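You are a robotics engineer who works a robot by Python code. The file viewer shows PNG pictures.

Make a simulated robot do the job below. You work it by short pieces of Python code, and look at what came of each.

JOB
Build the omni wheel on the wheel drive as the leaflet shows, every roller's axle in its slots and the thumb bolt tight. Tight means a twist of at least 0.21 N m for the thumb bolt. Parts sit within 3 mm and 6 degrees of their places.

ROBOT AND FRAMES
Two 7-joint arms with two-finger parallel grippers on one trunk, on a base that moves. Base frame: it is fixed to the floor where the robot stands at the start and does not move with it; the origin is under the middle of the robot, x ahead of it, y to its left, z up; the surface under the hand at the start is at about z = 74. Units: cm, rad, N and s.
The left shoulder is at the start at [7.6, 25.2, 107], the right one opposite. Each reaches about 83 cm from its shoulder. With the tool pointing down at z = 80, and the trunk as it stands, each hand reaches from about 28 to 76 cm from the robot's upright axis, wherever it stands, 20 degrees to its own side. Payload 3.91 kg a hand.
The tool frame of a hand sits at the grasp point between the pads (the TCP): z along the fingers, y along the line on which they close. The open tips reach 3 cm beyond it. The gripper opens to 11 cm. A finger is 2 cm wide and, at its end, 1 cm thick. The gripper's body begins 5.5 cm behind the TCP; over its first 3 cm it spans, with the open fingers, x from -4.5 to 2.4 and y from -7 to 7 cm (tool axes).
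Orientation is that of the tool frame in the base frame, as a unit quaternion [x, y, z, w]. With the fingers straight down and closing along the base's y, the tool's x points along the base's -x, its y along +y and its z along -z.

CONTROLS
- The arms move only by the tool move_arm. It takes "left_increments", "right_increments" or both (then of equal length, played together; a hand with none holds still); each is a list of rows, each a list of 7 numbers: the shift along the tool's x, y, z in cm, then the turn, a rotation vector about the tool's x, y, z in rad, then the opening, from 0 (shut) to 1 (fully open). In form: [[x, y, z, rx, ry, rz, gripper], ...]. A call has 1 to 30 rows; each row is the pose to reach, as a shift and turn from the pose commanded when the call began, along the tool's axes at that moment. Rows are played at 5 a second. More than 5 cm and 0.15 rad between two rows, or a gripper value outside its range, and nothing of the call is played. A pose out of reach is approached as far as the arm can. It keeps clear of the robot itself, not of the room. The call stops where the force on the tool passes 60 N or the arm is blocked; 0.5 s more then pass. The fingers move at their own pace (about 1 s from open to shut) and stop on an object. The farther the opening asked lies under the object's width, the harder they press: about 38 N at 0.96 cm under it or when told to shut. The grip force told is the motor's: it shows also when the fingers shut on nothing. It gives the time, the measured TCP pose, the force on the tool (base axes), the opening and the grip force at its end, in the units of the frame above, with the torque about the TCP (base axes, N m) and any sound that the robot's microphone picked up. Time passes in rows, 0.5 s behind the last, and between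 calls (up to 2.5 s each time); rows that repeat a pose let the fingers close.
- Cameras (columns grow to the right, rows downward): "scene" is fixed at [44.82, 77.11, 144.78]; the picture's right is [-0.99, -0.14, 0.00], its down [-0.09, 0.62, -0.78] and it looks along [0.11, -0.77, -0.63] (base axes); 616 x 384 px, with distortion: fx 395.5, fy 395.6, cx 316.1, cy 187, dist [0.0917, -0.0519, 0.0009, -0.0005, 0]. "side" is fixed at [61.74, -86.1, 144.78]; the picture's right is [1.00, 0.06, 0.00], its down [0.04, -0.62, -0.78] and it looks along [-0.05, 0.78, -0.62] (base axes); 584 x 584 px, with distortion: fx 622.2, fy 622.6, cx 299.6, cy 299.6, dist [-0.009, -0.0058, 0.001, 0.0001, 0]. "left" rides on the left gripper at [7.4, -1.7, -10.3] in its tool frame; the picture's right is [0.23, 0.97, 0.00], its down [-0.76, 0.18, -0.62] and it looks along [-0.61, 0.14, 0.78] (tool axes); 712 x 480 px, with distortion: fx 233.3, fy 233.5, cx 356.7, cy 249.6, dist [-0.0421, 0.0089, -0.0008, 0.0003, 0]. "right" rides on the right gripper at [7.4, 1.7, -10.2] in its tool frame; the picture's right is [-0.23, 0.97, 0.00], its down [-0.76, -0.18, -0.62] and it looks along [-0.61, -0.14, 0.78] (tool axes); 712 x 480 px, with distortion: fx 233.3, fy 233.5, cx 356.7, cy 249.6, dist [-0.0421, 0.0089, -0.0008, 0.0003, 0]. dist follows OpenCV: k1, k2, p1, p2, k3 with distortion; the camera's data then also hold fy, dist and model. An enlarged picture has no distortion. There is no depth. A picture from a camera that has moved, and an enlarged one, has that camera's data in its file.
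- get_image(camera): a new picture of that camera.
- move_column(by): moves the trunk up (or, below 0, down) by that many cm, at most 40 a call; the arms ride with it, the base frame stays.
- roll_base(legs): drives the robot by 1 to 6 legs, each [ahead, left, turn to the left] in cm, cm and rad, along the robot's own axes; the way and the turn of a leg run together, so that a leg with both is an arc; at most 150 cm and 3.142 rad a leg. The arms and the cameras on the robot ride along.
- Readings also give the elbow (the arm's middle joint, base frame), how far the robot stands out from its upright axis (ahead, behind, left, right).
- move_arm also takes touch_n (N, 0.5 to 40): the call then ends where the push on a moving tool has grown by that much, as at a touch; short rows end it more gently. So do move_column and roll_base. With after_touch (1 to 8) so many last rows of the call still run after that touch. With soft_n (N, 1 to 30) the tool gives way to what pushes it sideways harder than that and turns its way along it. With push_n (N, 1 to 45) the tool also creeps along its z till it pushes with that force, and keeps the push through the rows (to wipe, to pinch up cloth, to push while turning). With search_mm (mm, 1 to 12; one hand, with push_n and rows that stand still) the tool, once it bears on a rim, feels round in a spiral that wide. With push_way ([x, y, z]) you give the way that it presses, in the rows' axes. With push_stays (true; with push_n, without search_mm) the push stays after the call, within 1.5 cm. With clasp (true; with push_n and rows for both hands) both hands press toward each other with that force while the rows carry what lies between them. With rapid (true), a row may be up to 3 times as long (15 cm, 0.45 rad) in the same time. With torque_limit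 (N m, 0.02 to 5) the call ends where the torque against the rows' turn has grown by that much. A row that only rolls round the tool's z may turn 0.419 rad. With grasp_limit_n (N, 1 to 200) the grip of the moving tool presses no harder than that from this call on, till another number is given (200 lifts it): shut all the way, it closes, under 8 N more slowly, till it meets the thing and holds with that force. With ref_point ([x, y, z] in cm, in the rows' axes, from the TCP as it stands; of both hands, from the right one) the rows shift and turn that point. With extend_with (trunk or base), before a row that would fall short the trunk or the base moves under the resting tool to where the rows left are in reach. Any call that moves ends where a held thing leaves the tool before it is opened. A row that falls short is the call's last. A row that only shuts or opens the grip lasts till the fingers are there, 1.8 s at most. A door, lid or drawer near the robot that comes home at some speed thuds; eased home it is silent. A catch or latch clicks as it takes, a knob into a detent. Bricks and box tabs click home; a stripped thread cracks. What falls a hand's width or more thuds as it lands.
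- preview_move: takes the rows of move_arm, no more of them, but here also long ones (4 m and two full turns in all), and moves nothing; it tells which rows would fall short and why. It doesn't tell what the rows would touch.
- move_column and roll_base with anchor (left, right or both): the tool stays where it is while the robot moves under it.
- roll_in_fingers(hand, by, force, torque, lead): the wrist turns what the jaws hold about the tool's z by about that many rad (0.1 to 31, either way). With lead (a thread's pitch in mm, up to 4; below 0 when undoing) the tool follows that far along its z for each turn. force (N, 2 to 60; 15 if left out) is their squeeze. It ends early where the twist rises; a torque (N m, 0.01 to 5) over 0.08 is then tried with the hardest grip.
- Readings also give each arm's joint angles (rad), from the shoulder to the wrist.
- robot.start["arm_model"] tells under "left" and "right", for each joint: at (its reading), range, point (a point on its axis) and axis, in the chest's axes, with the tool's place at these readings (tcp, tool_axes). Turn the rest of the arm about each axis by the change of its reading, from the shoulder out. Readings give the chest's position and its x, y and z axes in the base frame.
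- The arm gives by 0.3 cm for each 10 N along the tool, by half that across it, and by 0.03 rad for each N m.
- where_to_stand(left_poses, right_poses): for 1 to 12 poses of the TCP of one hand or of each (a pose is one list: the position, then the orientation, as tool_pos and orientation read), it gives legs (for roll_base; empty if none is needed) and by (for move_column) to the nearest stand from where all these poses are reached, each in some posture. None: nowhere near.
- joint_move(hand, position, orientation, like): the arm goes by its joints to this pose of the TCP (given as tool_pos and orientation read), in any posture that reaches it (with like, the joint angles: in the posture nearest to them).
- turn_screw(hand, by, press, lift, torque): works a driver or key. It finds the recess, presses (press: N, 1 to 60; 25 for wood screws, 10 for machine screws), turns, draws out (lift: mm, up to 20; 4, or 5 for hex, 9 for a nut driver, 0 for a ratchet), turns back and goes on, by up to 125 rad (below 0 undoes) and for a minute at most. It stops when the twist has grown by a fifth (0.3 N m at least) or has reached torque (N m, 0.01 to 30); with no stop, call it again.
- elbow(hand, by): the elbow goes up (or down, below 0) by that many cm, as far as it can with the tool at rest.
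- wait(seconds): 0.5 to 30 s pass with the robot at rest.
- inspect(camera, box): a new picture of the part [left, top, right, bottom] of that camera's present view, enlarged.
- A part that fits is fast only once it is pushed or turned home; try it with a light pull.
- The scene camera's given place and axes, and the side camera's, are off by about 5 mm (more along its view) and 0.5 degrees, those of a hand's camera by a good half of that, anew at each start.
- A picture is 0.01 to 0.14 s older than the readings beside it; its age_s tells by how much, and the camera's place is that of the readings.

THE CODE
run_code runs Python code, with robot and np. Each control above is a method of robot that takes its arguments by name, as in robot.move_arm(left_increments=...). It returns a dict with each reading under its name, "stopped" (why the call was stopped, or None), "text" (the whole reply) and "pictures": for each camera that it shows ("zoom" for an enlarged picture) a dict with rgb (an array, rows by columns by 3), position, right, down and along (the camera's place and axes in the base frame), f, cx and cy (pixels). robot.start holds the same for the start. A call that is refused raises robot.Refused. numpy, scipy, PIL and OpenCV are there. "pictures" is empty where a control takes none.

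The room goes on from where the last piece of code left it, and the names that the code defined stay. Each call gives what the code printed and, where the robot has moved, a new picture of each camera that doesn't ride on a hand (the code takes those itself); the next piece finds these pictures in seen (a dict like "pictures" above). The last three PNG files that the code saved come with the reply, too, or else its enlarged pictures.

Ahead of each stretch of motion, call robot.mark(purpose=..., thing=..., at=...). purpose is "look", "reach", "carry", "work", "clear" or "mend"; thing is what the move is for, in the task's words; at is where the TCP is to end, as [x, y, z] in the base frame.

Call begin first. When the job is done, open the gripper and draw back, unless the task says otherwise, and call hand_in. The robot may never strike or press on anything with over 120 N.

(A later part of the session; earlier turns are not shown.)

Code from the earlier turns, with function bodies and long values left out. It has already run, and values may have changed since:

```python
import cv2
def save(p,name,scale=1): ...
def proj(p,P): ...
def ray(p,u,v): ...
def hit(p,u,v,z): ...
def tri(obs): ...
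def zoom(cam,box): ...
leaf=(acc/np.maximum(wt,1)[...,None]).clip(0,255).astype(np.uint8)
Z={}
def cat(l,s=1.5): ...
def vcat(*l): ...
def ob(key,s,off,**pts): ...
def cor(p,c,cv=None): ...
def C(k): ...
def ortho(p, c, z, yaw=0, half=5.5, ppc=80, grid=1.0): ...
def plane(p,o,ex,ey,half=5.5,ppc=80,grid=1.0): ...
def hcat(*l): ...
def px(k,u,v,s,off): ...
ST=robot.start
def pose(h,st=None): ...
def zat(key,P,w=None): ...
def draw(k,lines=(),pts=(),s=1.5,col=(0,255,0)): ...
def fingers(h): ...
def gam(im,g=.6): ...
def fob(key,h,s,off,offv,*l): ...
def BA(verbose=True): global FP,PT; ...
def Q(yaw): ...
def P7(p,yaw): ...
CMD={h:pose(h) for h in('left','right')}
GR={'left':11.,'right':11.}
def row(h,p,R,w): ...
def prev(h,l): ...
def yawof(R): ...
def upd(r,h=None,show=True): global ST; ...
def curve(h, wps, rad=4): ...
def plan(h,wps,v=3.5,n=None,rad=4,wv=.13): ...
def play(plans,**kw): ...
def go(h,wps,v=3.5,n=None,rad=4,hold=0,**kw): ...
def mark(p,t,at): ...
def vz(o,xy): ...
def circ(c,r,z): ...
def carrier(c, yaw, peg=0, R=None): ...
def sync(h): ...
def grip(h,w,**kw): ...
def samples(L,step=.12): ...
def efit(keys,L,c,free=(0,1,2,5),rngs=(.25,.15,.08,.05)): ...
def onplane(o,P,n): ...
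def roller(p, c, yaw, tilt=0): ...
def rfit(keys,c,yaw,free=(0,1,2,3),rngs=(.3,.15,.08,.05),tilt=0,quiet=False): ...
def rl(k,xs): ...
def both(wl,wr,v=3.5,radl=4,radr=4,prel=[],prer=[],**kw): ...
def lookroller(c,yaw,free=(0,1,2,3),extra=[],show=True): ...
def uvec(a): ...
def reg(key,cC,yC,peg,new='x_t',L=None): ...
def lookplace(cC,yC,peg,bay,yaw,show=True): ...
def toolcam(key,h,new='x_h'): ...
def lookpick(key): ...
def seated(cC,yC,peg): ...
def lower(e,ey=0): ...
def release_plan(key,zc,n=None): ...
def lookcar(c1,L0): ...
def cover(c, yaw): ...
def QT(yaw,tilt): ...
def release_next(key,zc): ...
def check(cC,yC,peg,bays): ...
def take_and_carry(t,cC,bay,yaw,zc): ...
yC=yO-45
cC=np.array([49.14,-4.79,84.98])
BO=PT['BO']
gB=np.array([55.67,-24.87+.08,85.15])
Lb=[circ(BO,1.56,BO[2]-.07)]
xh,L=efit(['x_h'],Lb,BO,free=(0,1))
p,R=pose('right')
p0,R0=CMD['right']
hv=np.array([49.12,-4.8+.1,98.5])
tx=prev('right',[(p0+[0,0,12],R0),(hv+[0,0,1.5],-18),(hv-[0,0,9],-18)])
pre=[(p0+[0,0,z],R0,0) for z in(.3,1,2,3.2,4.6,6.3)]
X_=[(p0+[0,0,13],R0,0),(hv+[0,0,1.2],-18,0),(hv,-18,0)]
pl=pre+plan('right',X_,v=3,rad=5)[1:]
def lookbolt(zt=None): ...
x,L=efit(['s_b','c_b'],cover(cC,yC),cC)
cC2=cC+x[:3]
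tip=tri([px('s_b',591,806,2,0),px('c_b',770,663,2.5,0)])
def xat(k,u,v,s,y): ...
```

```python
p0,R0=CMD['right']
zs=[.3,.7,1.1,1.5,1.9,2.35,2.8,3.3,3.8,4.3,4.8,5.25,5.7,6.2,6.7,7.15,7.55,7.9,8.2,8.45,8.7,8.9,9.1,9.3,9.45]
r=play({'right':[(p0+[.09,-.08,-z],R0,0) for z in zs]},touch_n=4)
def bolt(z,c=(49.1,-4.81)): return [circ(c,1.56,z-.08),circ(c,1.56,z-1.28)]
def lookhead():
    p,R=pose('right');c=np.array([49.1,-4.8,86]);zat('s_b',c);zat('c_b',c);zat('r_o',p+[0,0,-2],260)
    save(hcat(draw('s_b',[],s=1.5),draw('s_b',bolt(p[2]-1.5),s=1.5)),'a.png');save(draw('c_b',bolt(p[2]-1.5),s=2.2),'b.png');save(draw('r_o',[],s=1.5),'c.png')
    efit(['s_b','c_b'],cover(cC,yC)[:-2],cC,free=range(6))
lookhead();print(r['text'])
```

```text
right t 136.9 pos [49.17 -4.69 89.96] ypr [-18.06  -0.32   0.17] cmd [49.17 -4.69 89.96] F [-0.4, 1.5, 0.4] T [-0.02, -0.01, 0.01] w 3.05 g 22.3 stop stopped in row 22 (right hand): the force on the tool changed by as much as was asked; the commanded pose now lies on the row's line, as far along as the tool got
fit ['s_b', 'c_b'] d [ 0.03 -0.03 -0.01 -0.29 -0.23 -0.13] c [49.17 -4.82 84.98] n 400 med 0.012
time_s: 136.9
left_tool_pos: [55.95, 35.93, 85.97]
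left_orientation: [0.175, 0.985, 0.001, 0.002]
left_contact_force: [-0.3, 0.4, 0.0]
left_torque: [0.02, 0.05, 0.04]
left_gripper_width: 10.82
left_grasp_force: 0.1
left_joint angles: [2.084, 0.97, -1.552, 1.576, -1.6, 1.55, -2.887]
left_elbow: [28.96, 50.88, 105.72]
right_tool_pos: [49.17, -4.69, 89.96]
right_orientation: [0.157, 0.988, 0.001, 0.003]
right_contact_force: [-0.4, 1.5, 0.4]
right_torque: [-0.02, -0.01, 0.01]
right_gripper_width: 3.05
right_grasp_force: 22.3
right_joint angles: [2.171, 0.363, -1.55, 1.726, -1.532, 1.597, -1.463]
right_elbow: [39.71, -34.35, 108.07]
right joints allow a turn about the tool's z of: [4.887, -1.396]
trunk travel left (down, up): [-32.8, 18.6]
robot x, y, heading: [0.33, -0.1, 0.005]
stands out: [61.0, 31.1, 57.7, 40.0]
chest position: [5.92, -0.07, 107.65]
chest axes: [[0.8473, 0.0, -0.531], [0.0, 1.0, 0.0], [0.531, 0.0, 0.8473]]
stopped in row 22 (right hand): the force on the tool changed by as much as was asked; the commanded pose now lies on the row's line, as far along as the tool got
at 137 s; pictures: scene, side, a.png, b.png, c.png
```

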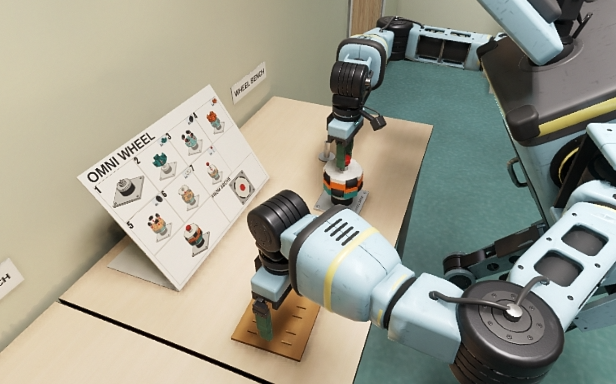

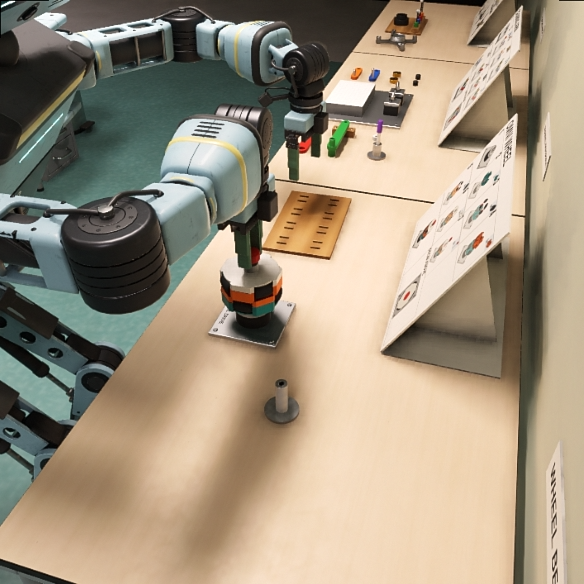

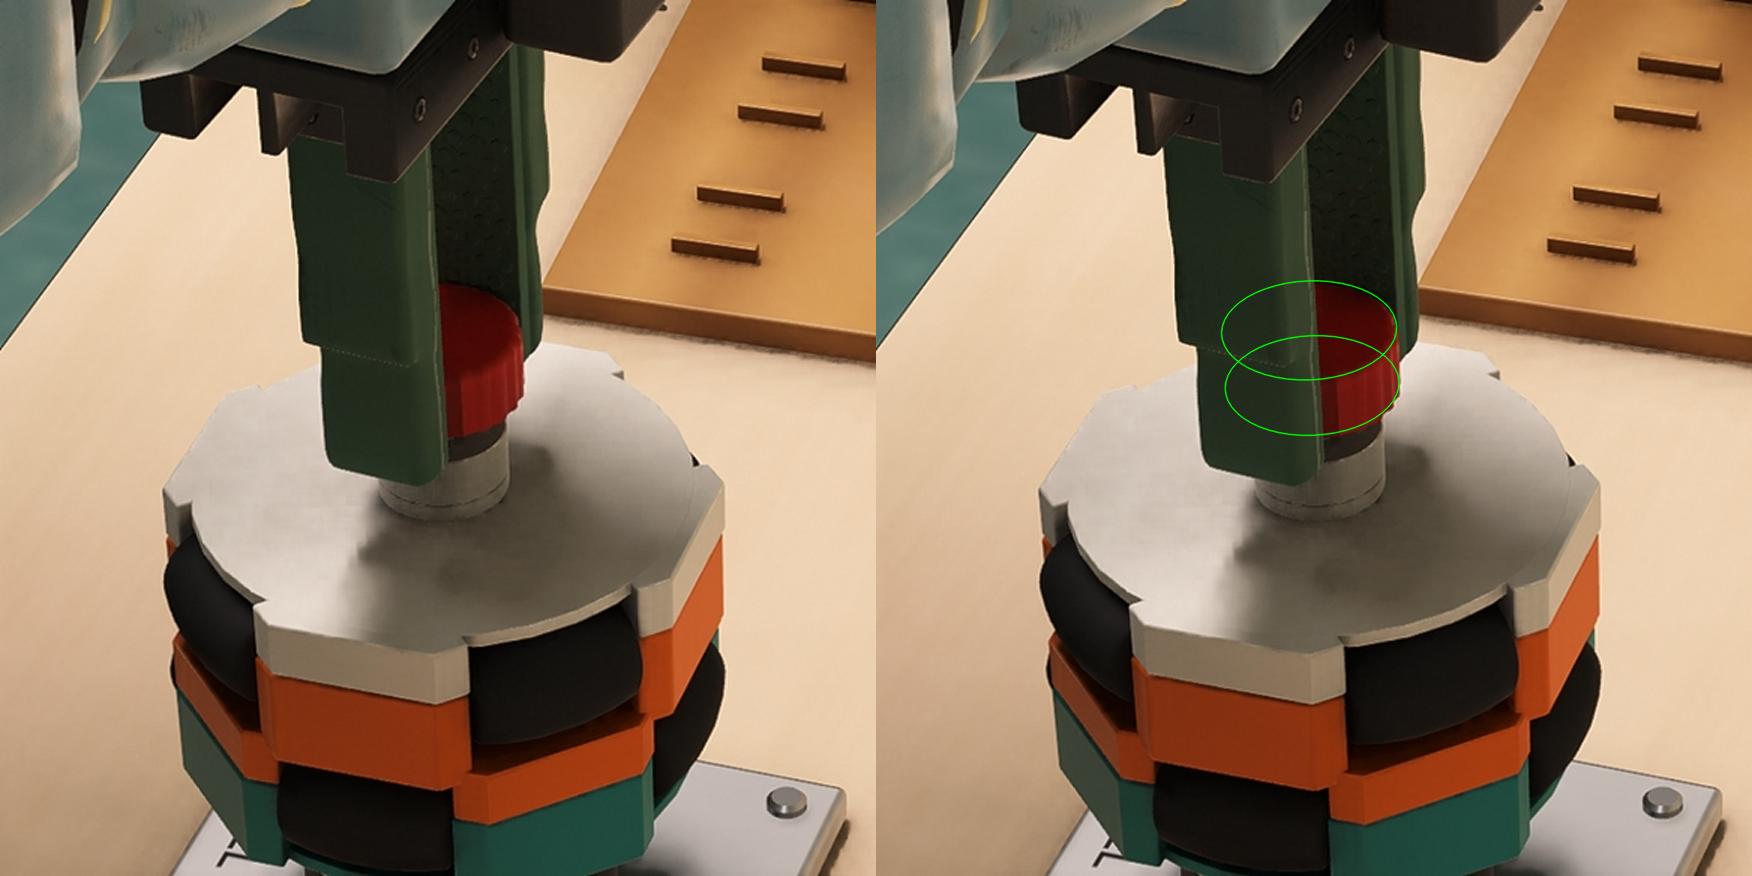

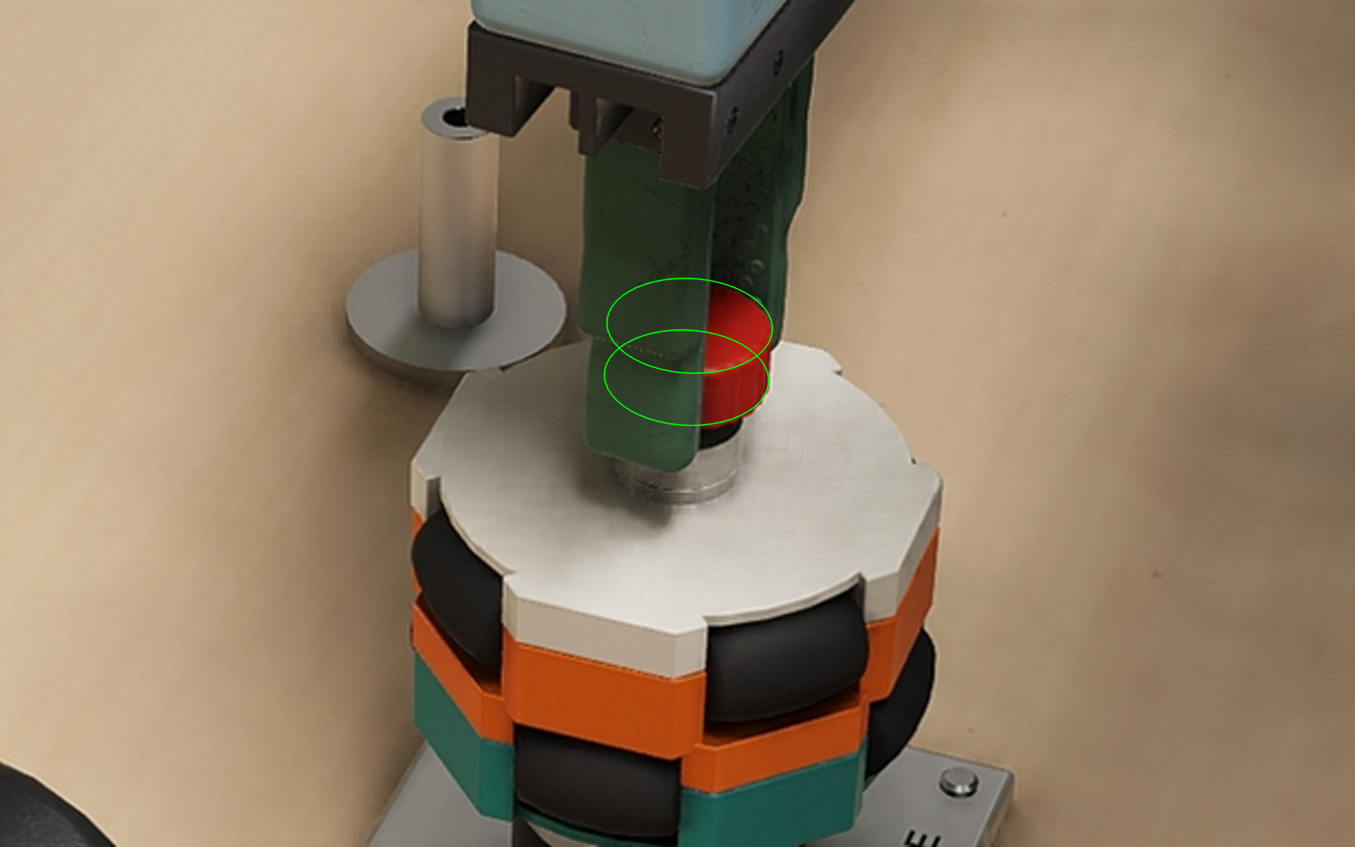

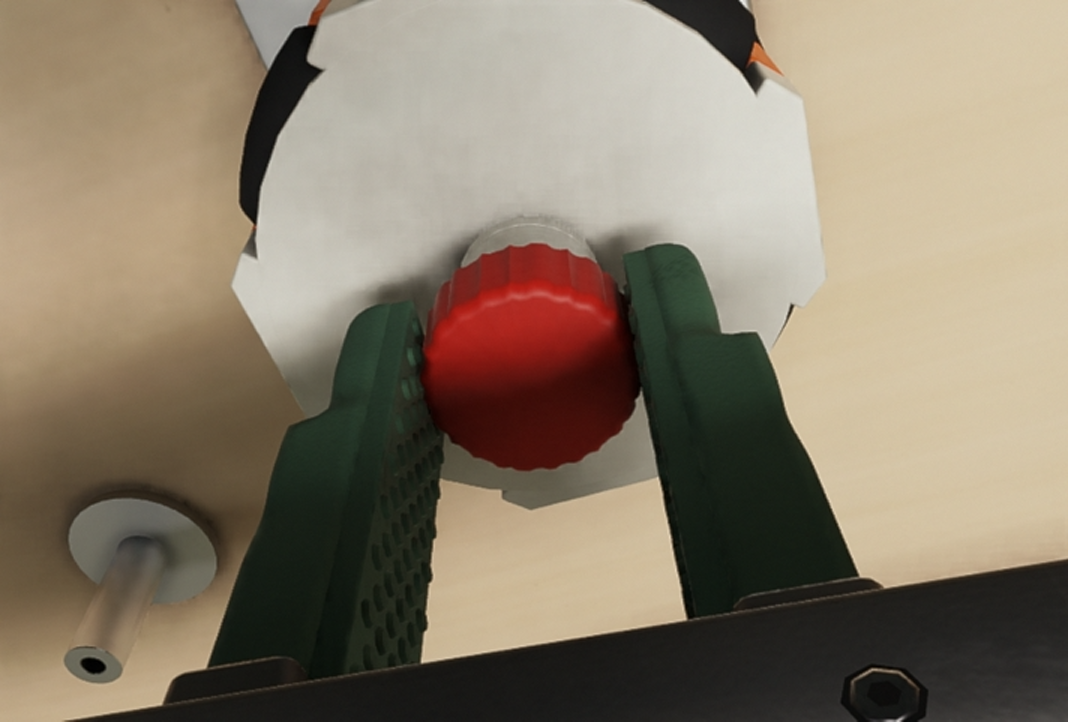

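```python
def headz():
    p,R=pose('right');c=np.array([49.1,-4.81,p[2]-1.53]);x,L=efit(['s_b','c_b'],bolt(c[2]),c,free=(0,1,2));return c+x[:3]
h0=headz()
mark('work','thumb bolt',[49.12,-4.75,89.15])
r=robot.roll_in_fingers(hand='right',by=12.6,force=15,torque=0.3,lead=1.0);upd(r,'right');sync('right');print(r['text'][-700:])
lookhead();h1=headz()
```

```text
fit ['s_b', 'c_b'] d [ 0.01 -0.01 -0.04  0.    0.    0.  ] c [49.11 -4.82 88.39] n 139 med 0.013
right t 184.7 pos [49.05 -4.82 89.59] ypr [100.3   -0.53   0.44] cmd [49.17 -4.69 89.96] F [0.0, -0.5, 0.3] T [0.03, 0.0, 0.0] w 4.78 g 0.0 stop None
97, -1.548, 1.574, -1.602, 1.548, -2.889]
left_elbow: [28.89, 50.92, 105.56]
right_tool_pos: [49.05, -4.82, 89.59]
right_orientation: [0.768, -0.641, -0.006, 0.0]
right_contact_force: [0.0, -0.5, 0.3]
right_mean force: [0.2, -0.3, 0.41]
right_torque: [0.03, 0.0, 0.0]
right_gripper_width: 4.78
right_grasp_force: 0.0
right_joint angles: [2.681, 0.199, -2.21, 1.716, -1.016, 1.052, 2.574]
right_elbow: [36.47, -29.25, 122.72]
trunk travel left (down, up): [-32.9, 18.6]
robot x, y, heading: [0.33, -0.1, 0.005]
stands out: [61.1, 31.0, 57.6, 36.4]
chest position: [5.94, -0.02, 107.64]
chest axes: [[0.848, 0.0002, -0.53], [0.0, 1.0, 0.0004], [0.53, -0.0004, 0.848]]
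fingers rolled: 12.601
strokes: 11
fit ['s_b', 'c_b'] d [ 0.03 -0.02 -0.   -0.3   0.04 -0.01] c [49.17 -4.81 84.98] n 358 med 0.012
fit ['s_b', 'c_b'] d [ 0.01 -0.01  0.12  0.    0.    0.  ] c [49.11 -4.82 88.18] n 254 med 0.018
at 185 s; pictures: scene, side, a.png, b.png, c.png
```

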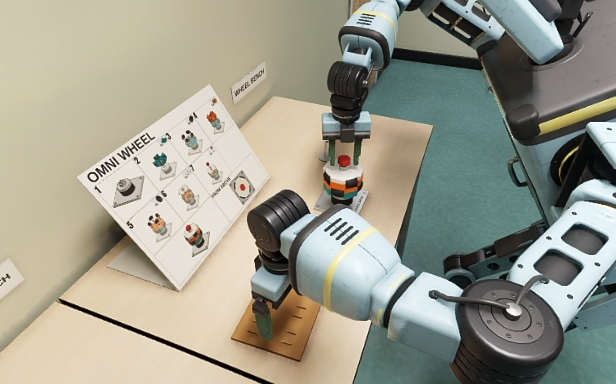

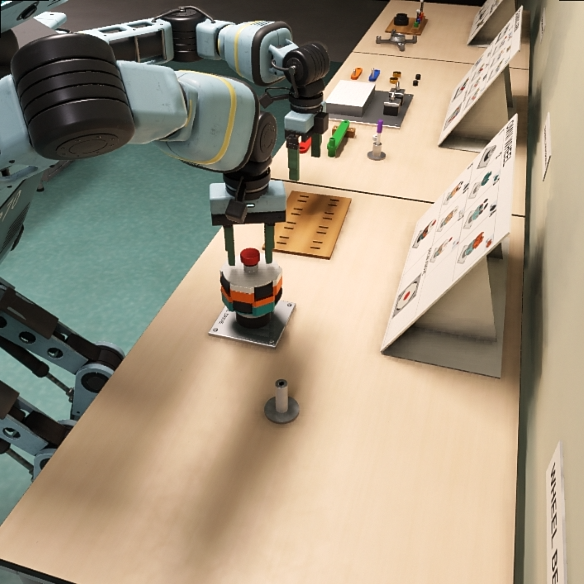

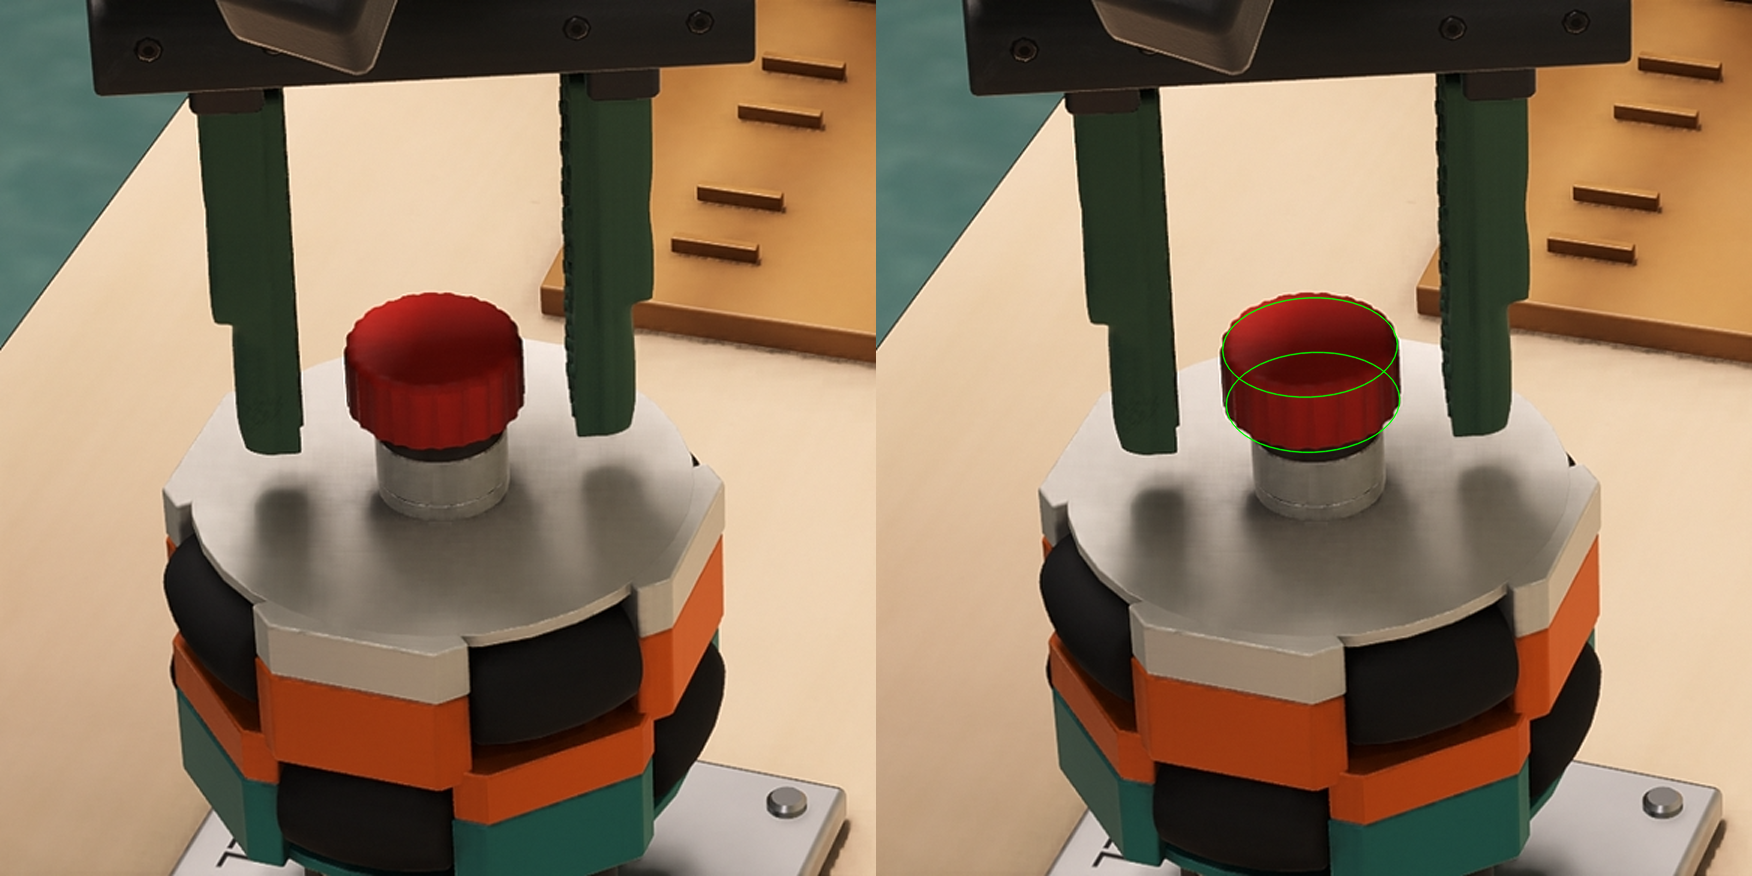

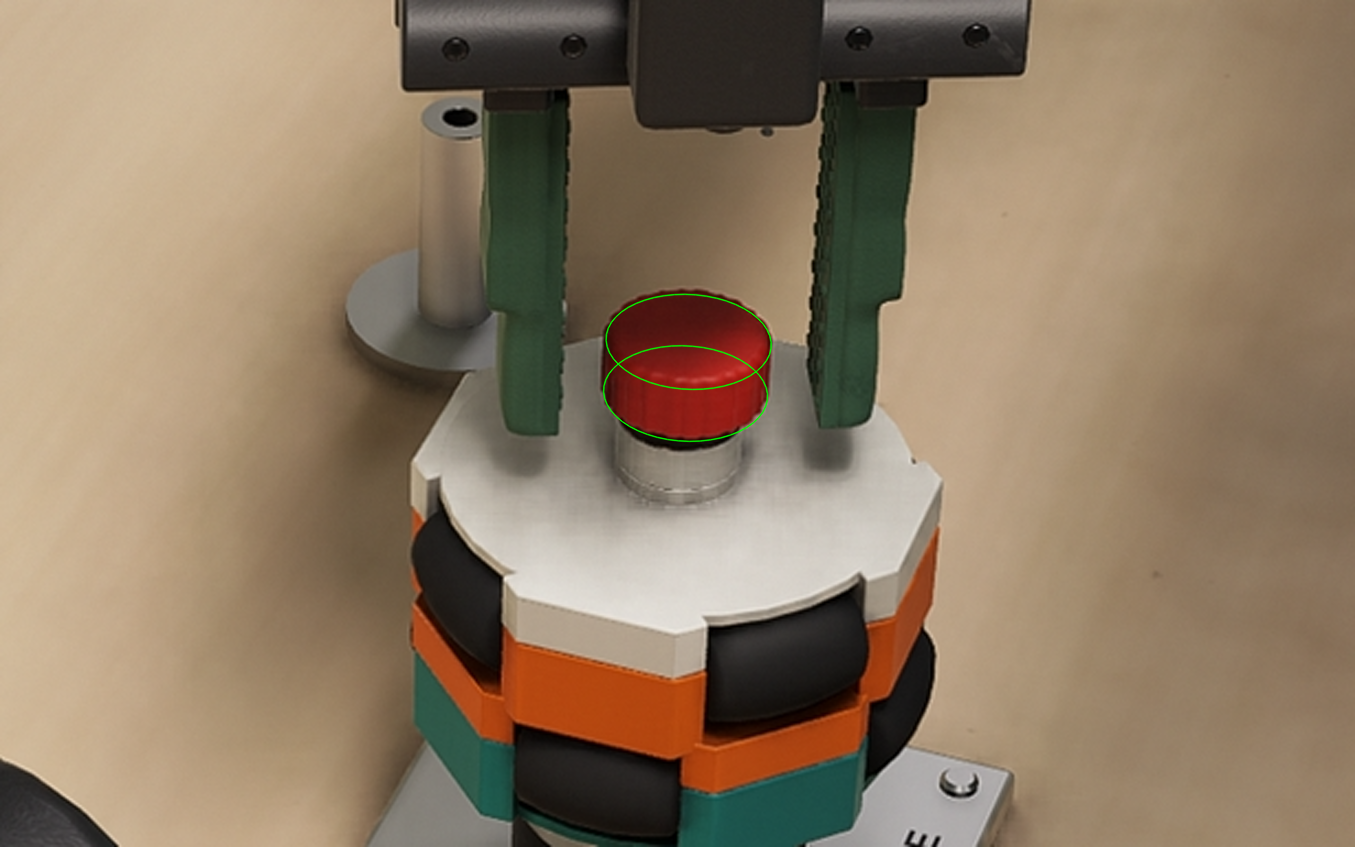

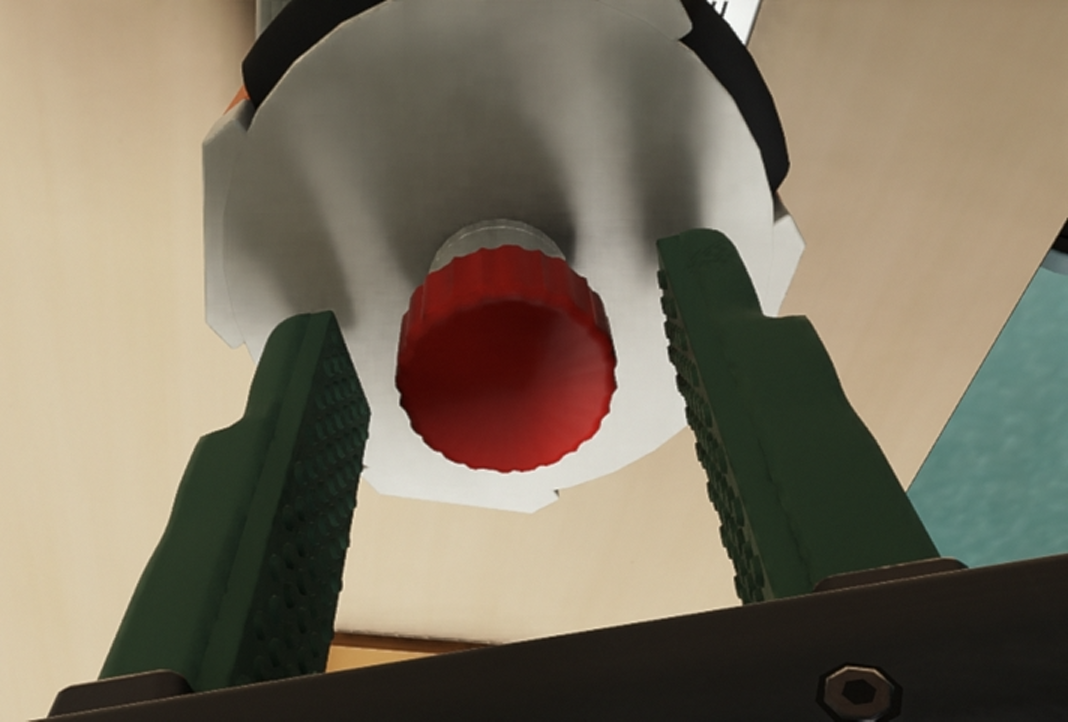

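```python
def rollrows(a,w,dz=0):
    s=np.sign(a);a=abs(a);n=int(np.ceil((a-.34)/.41));st=[.2]+[(a-.34)/n]*n+[.14];c=np.cumsum(st)*s
    rows=[[0,0,0,0,0,float(t),w/11] for t in c];rows[-1][2]=dz;return rows
def raw(rows,**kw):
    r=robot.move_arm(right_increments=rows,**kw);upd(r,'right',False);sync('right');GR['right']=rows[-1][6]*11;p,R=pose('right')
    print('t',r['time_s'],p,yawof(R),'F',r['right_contact_force'],'T',r['right_torque'],'w',r['right_gripper_width'],'j7',r['right_joint angles'][6],'elb',r['right_elbow'][2],r['stopped']);return r
def inhand():
    p,R=pose('right');zat('r_o',p+[0,0,-2],260);toolcam('r_o','right');c=p+[0,0,-1.42];x,L=efit(['x_h'],[circ(c,1.56,c[2]-.07)],c,free=(0,1));print('head in tool',R.inv().apply(x[:3]))
inhand()
r=raw(rollrows(-4.6,4.0));inhand()
SA=3.6
r=raw([[0,0,0,0,0,0,0]]+rollrows(SA,0),grasp_limit_n=15,torque_limit=.15)
lookhead();h2=headz()
```

```text
fit ['x_h'] d [-0.01  0.04  0.    0.    0.    0.  ] c [49.04 -4.78 88.17] n 68 med 0.015
head in tool [-0.04  0.01  0.  ]
t 187.7 [49.03 -4.84 89.59] [3.9  0.79 0.49] F [0.2, 0.1, 0.4] T [-0.02, 0.0, -0.01] w 3.9 j7 -1.874 elb 112.09 None
fit ['x_h'] d [-0.01  0.06  0.    0.    0.    0.  ] c [49.02 -4.79 88.17] n 82 med 0.016
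head in tool [0.01 0.06 0.  ]
t 191.3 [49.06 -4.81 89.55] [157.27  -0.54  -0.36] F [-0.9, -0.9, 0.4] T [-0.08, 0.0, -0.01] w 3.06 j7 1.669 elb 118.3 None
fit ['s_b', 'c_b'] d [ 0.03 -0.02  0.   -0.32  0.01 -0.09] c [49.17 -4.81 84.98] n 402 med 0.012
fit ['s_b', 'c_b'] d [ 0.01 -0.02  0.11  0.    0.    0.  ] c [49.11 -4.83 88.13] n 146 med 0.015
at 191 s; pictures: scene, side, a.png, b.png, c.png
```

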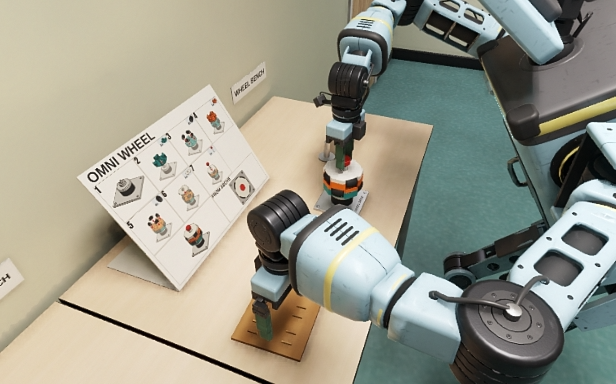

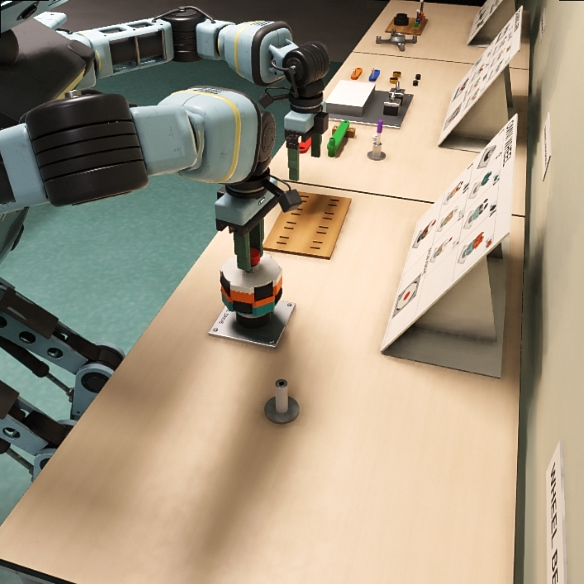

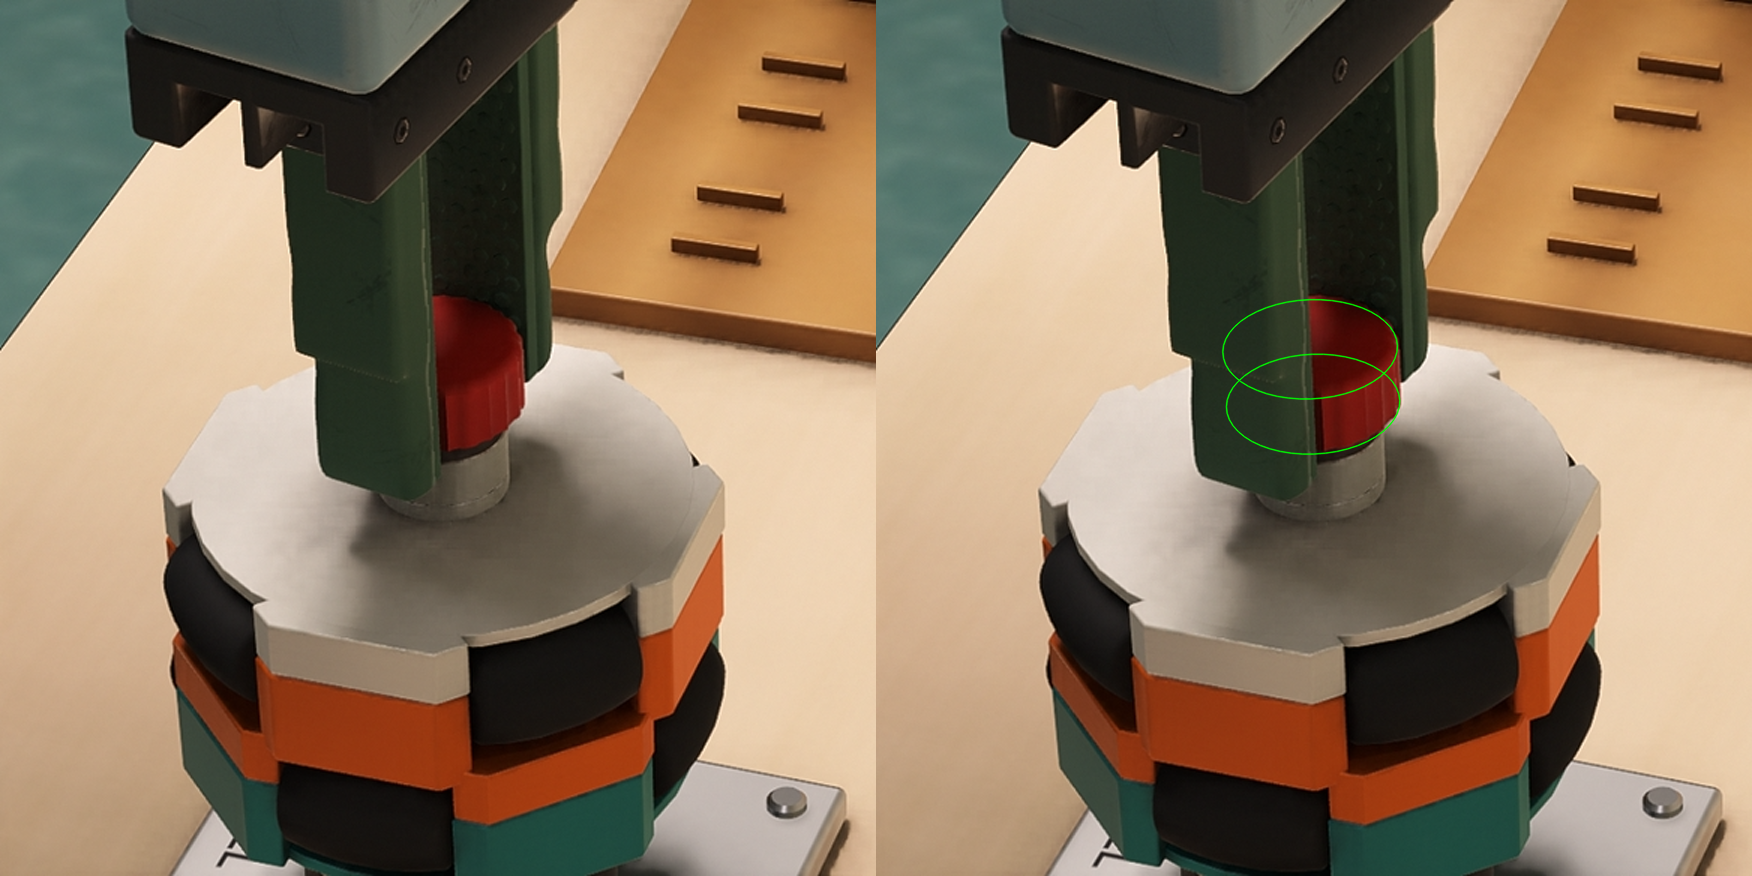

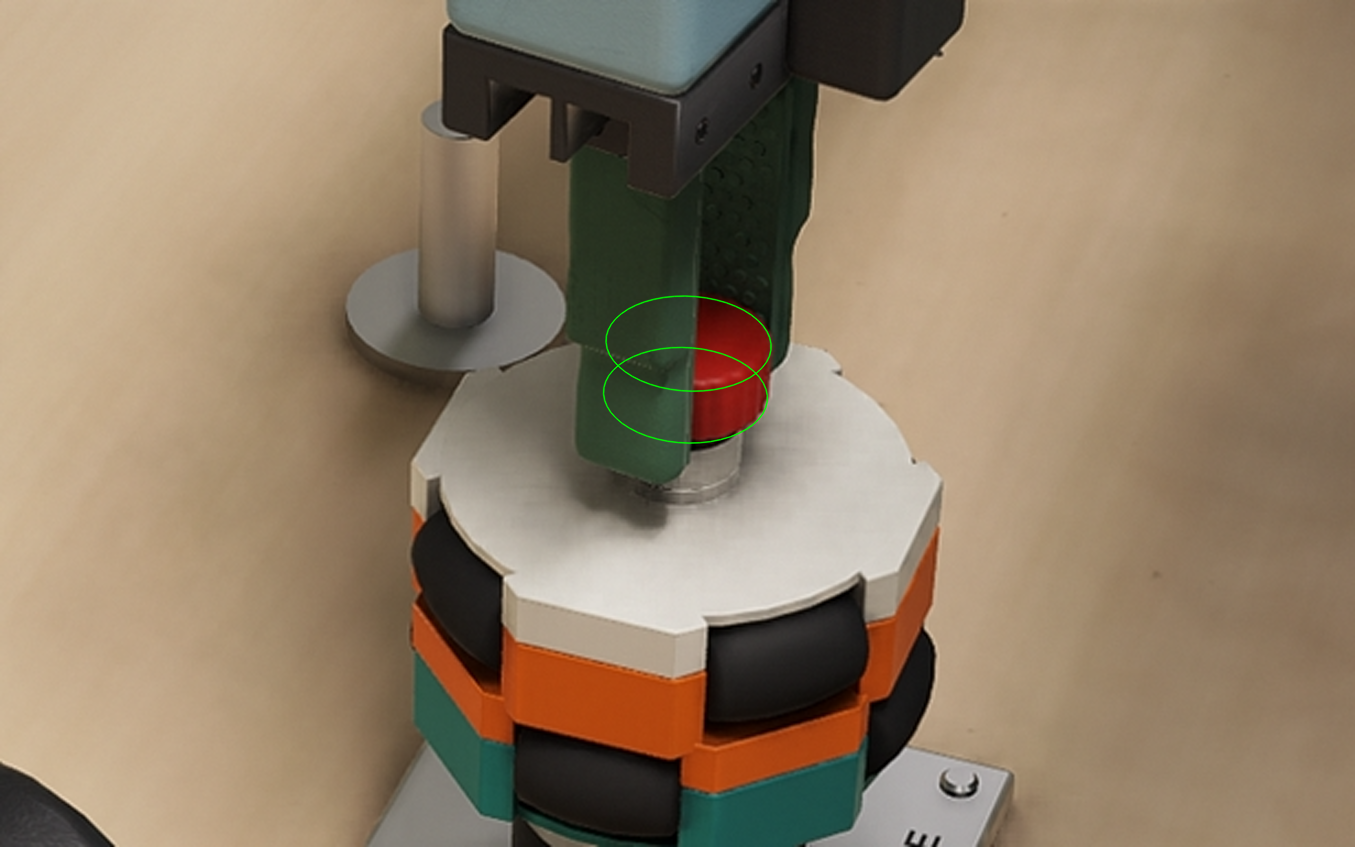

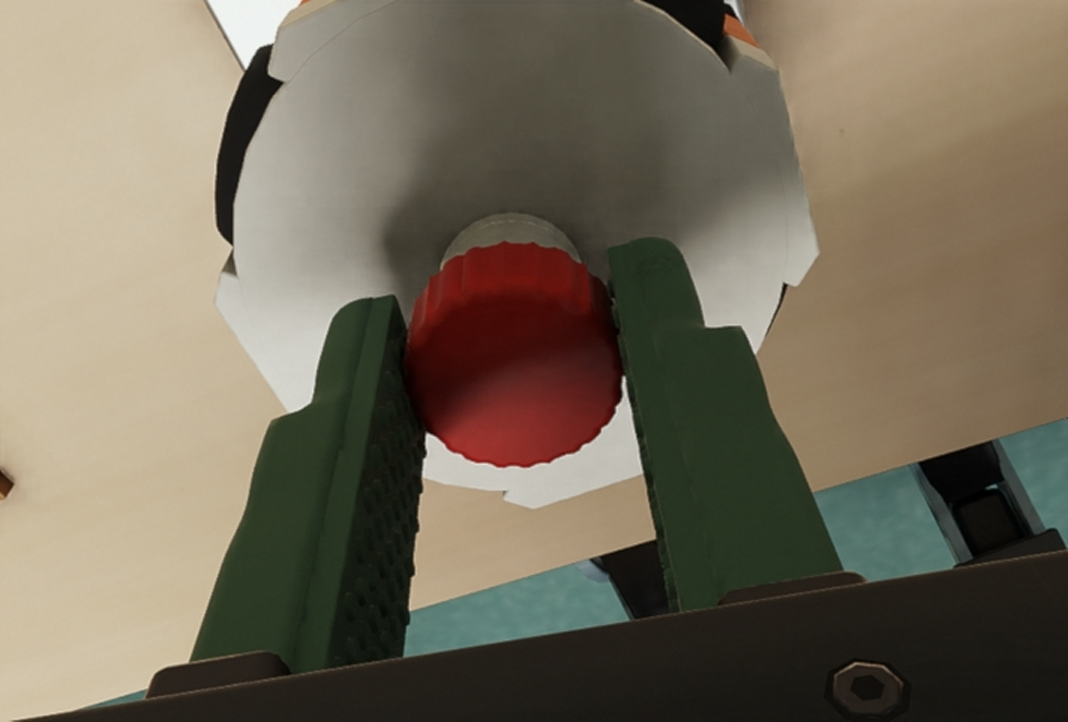

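```python
for i in range(9):
    r=raw([[0,0,0,0,0,0,4/11]]+rollrows(-SA,4.0,.057))
    if r['stopped']: break
    r=raw([[0,0,0,0,0,0,0]]+rollrows(SA,0),grasp_limit_n=15,torque_limit=.15)
    c=np.array([49.1,-4.8,86]);zat('s_b',c);zat('c_b',c);hz=headz()
    if r['stopped'] or hz[2]<87.69 or np.linalg.norm(r['right_contact_force'])>12: break
lookhead()
```

```text
t 194.8 [49.04 -4.77 89.6 ] [3.78 0.33 0.36] F [-0.8, -0.8, -0.6] T [-0.01, 0.02, -0.02] w 4.17 j7 -1.869 elb 112.17 None
t 198.0 [49.06 -4.69 89.64] [157.4   -0.63  -0.22] F [-0.1, 0.5, 0.3] T [-0.08, -0.03, 0.0] w 3.1 j7 1.672 elb 117.92 None
fit ['s_b', 'c_b'] d [ 0.01 -0.01 -0.04  0.    0.    0.  ] c [49.12 -4.82 88.07] n 130 med 0.015
t 200.9 [49.06 -4.69 89.64] [3.9  0.68 0.37] F [0.1, 0.0, 0.1] T [0.0, -0.02, -0.02] w 3.98 j7 -1.873 elb 112.28 None
t 204.2 [49.13 -4.76 89.59] [157.16  -0.52  -0.25] F [-0.9, -0.5, 0.3] T [-0.04, -0.06, 0.03] w 3.1 j7 1.672 elb 118.02 None
fit ['s_b', 'c_b'] d [ 0.   -0.01 -0.04  0.    0.    0.  ] c [49.1  -4.82 88.02] n 132 med 0.016
t 207.1 [49.1  -4.75 89.59] [3.67 0.44 0.59] F [0.1, 0.4, 0.7] T [-0.02, -0.03, -0.01] w 3.98 j7 -1.868 elb 111.85 None
t 209.8 [49.12 -4.73 89.55] [-119.59    0.13   -0.45] F [0.6, 1.4, 0.7] T [-0.02, 0.06, -0.12] w 3.09 j7 0.26 elb 115.22 stopped in row 8 (right hand): the torque grew by the amount asked; the commanded pose is now the measured one
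fit ['s_b', 'c_b'] d [-0.   -0.03 -0.04  0.    0.    0.  ] c [49.1  -4.84 87.98] n 151 med 0.018
fit ['s_b', 'c_b'] d [ 0.01 -0.04 -0.02 -0.24 -0.12 -0.12] c [49.15 -4.83 84.96] n 401 med 0.016
at 210 s; pictures: scene, side, a.png, b.png, c.png
```

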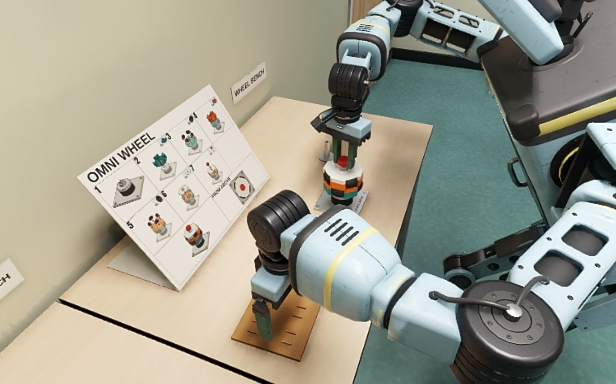

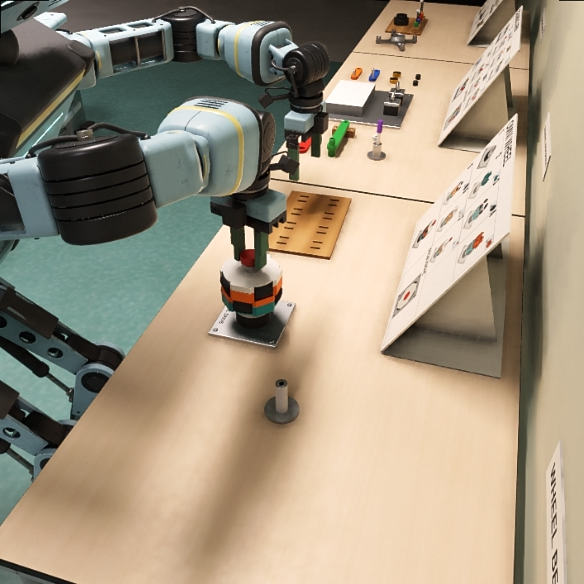

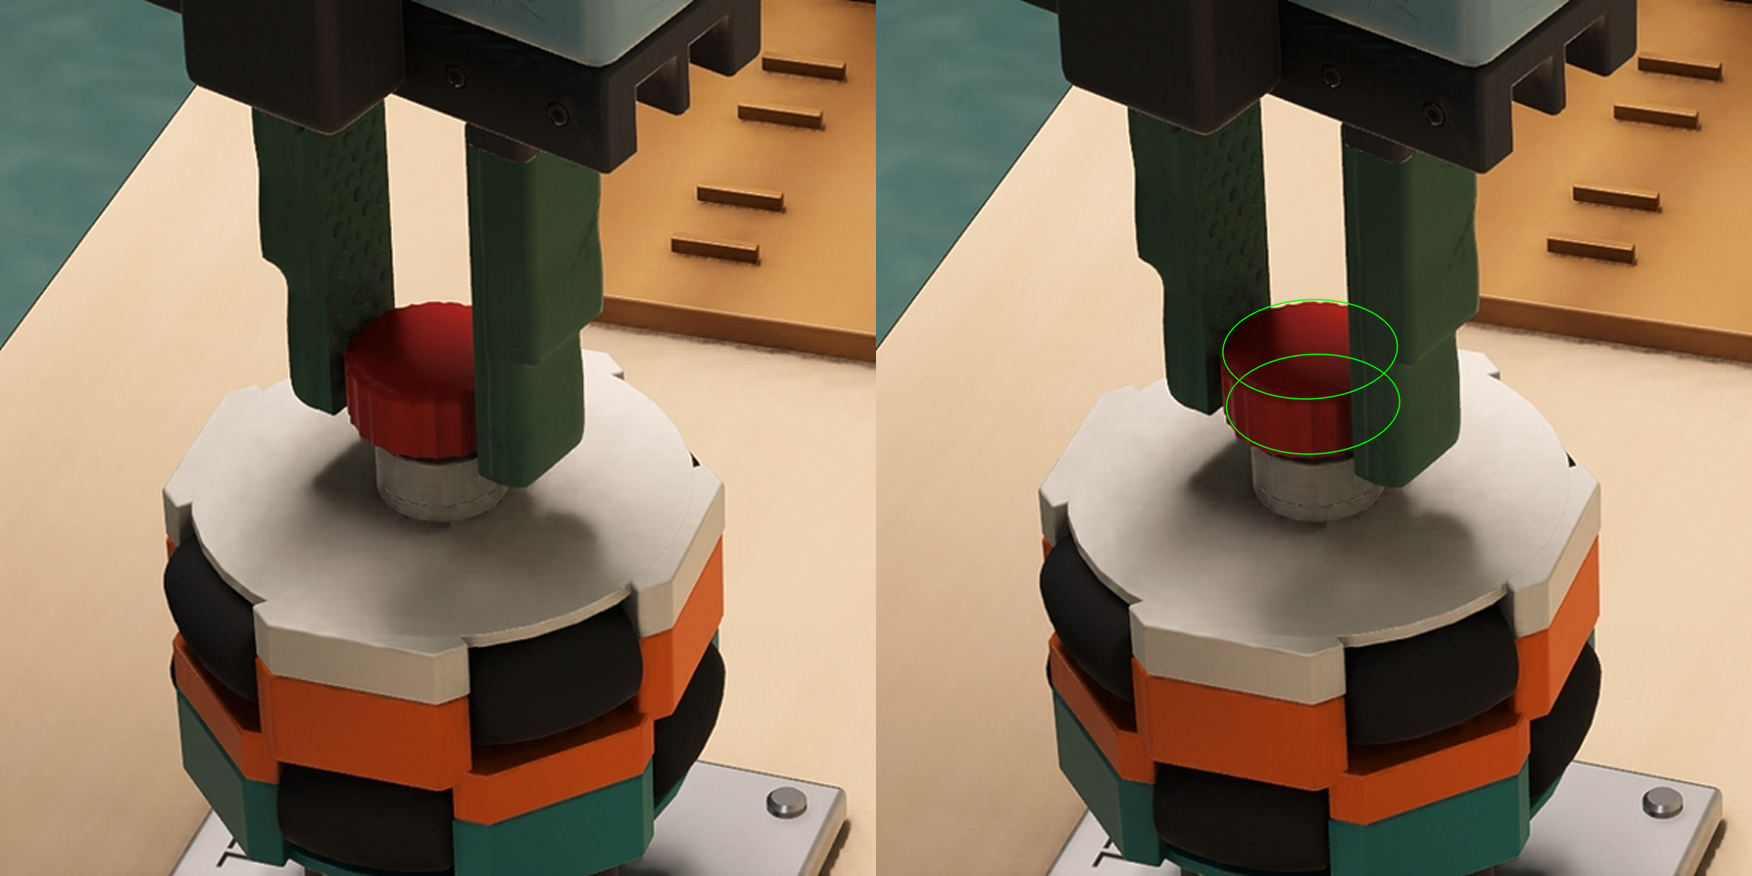

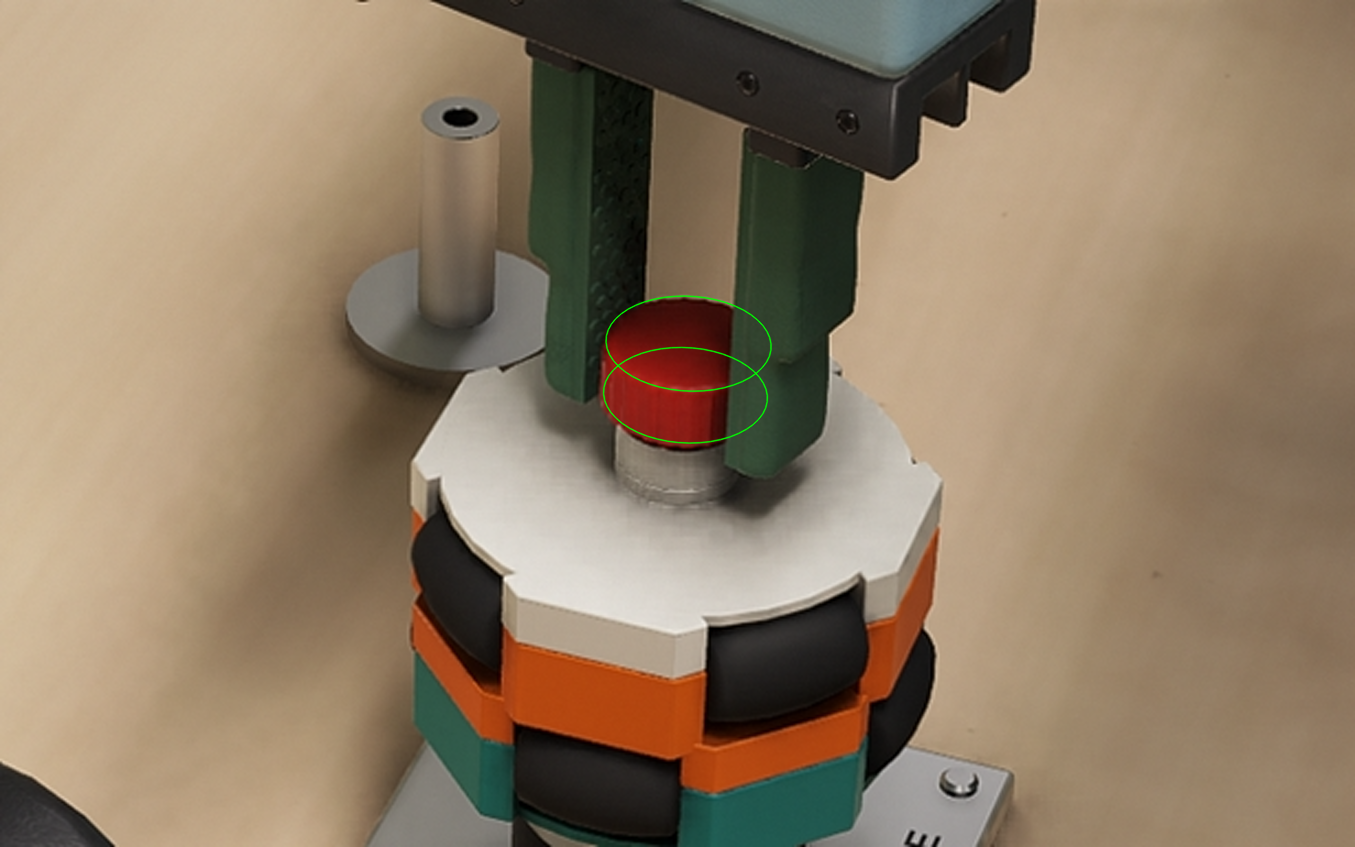

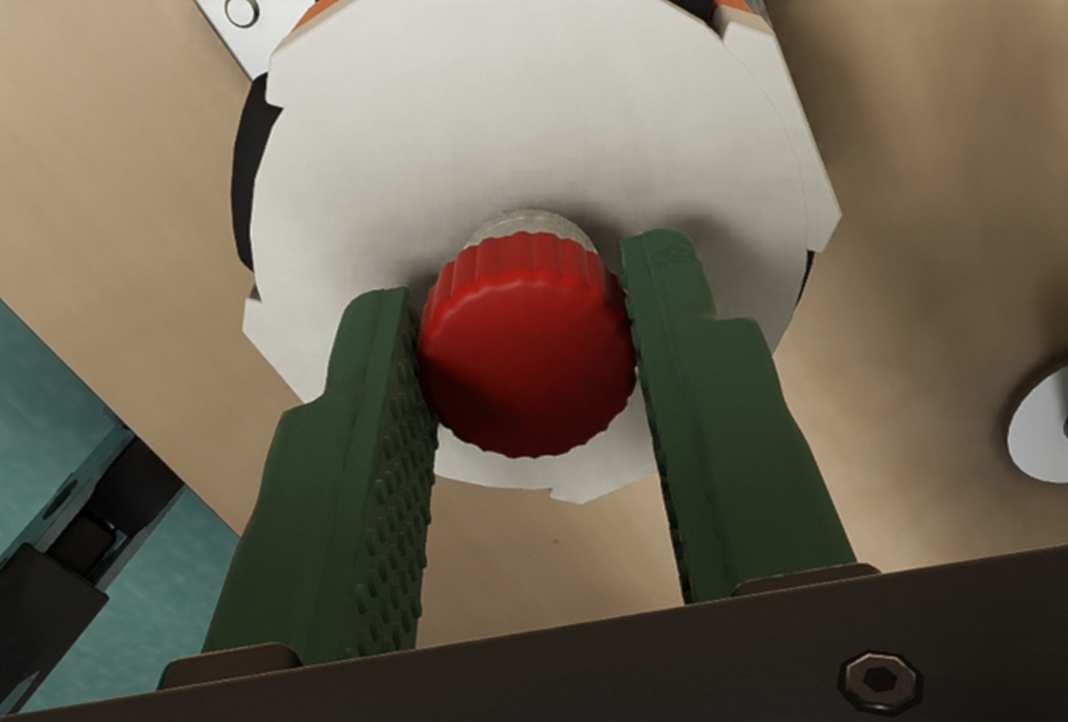

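```python
pl_=robot.get_image(camera='left')['pictures']['left'];print(proj(cor(pl_,'l'),[49.1,-4.8,86.5]),(np.array([49.1,-4.8,86.5])-pl_['position'])@pl_['along'])
save(pl_,'a.png',1.3)
save(hcat(cv2.resize(leaf[880:1120,340:600],None,fx=3.5,fy=3.5,interpolation=cv2.INTER_CUBIC),cv2.resize(leaf[495:735,1060:1320],None,fx=3.5,fy=3.5,interpolation=cv2.INTER_CUBIC)),'b.png')
pr_=robot.get_image(camera='right')['pictures']['right'];save(pr_,'c.png',1.3)
```

```text
[[-1719.24   147.93]] 11.062068
at 210 s; pictures: a.png, b.png, c.png
```

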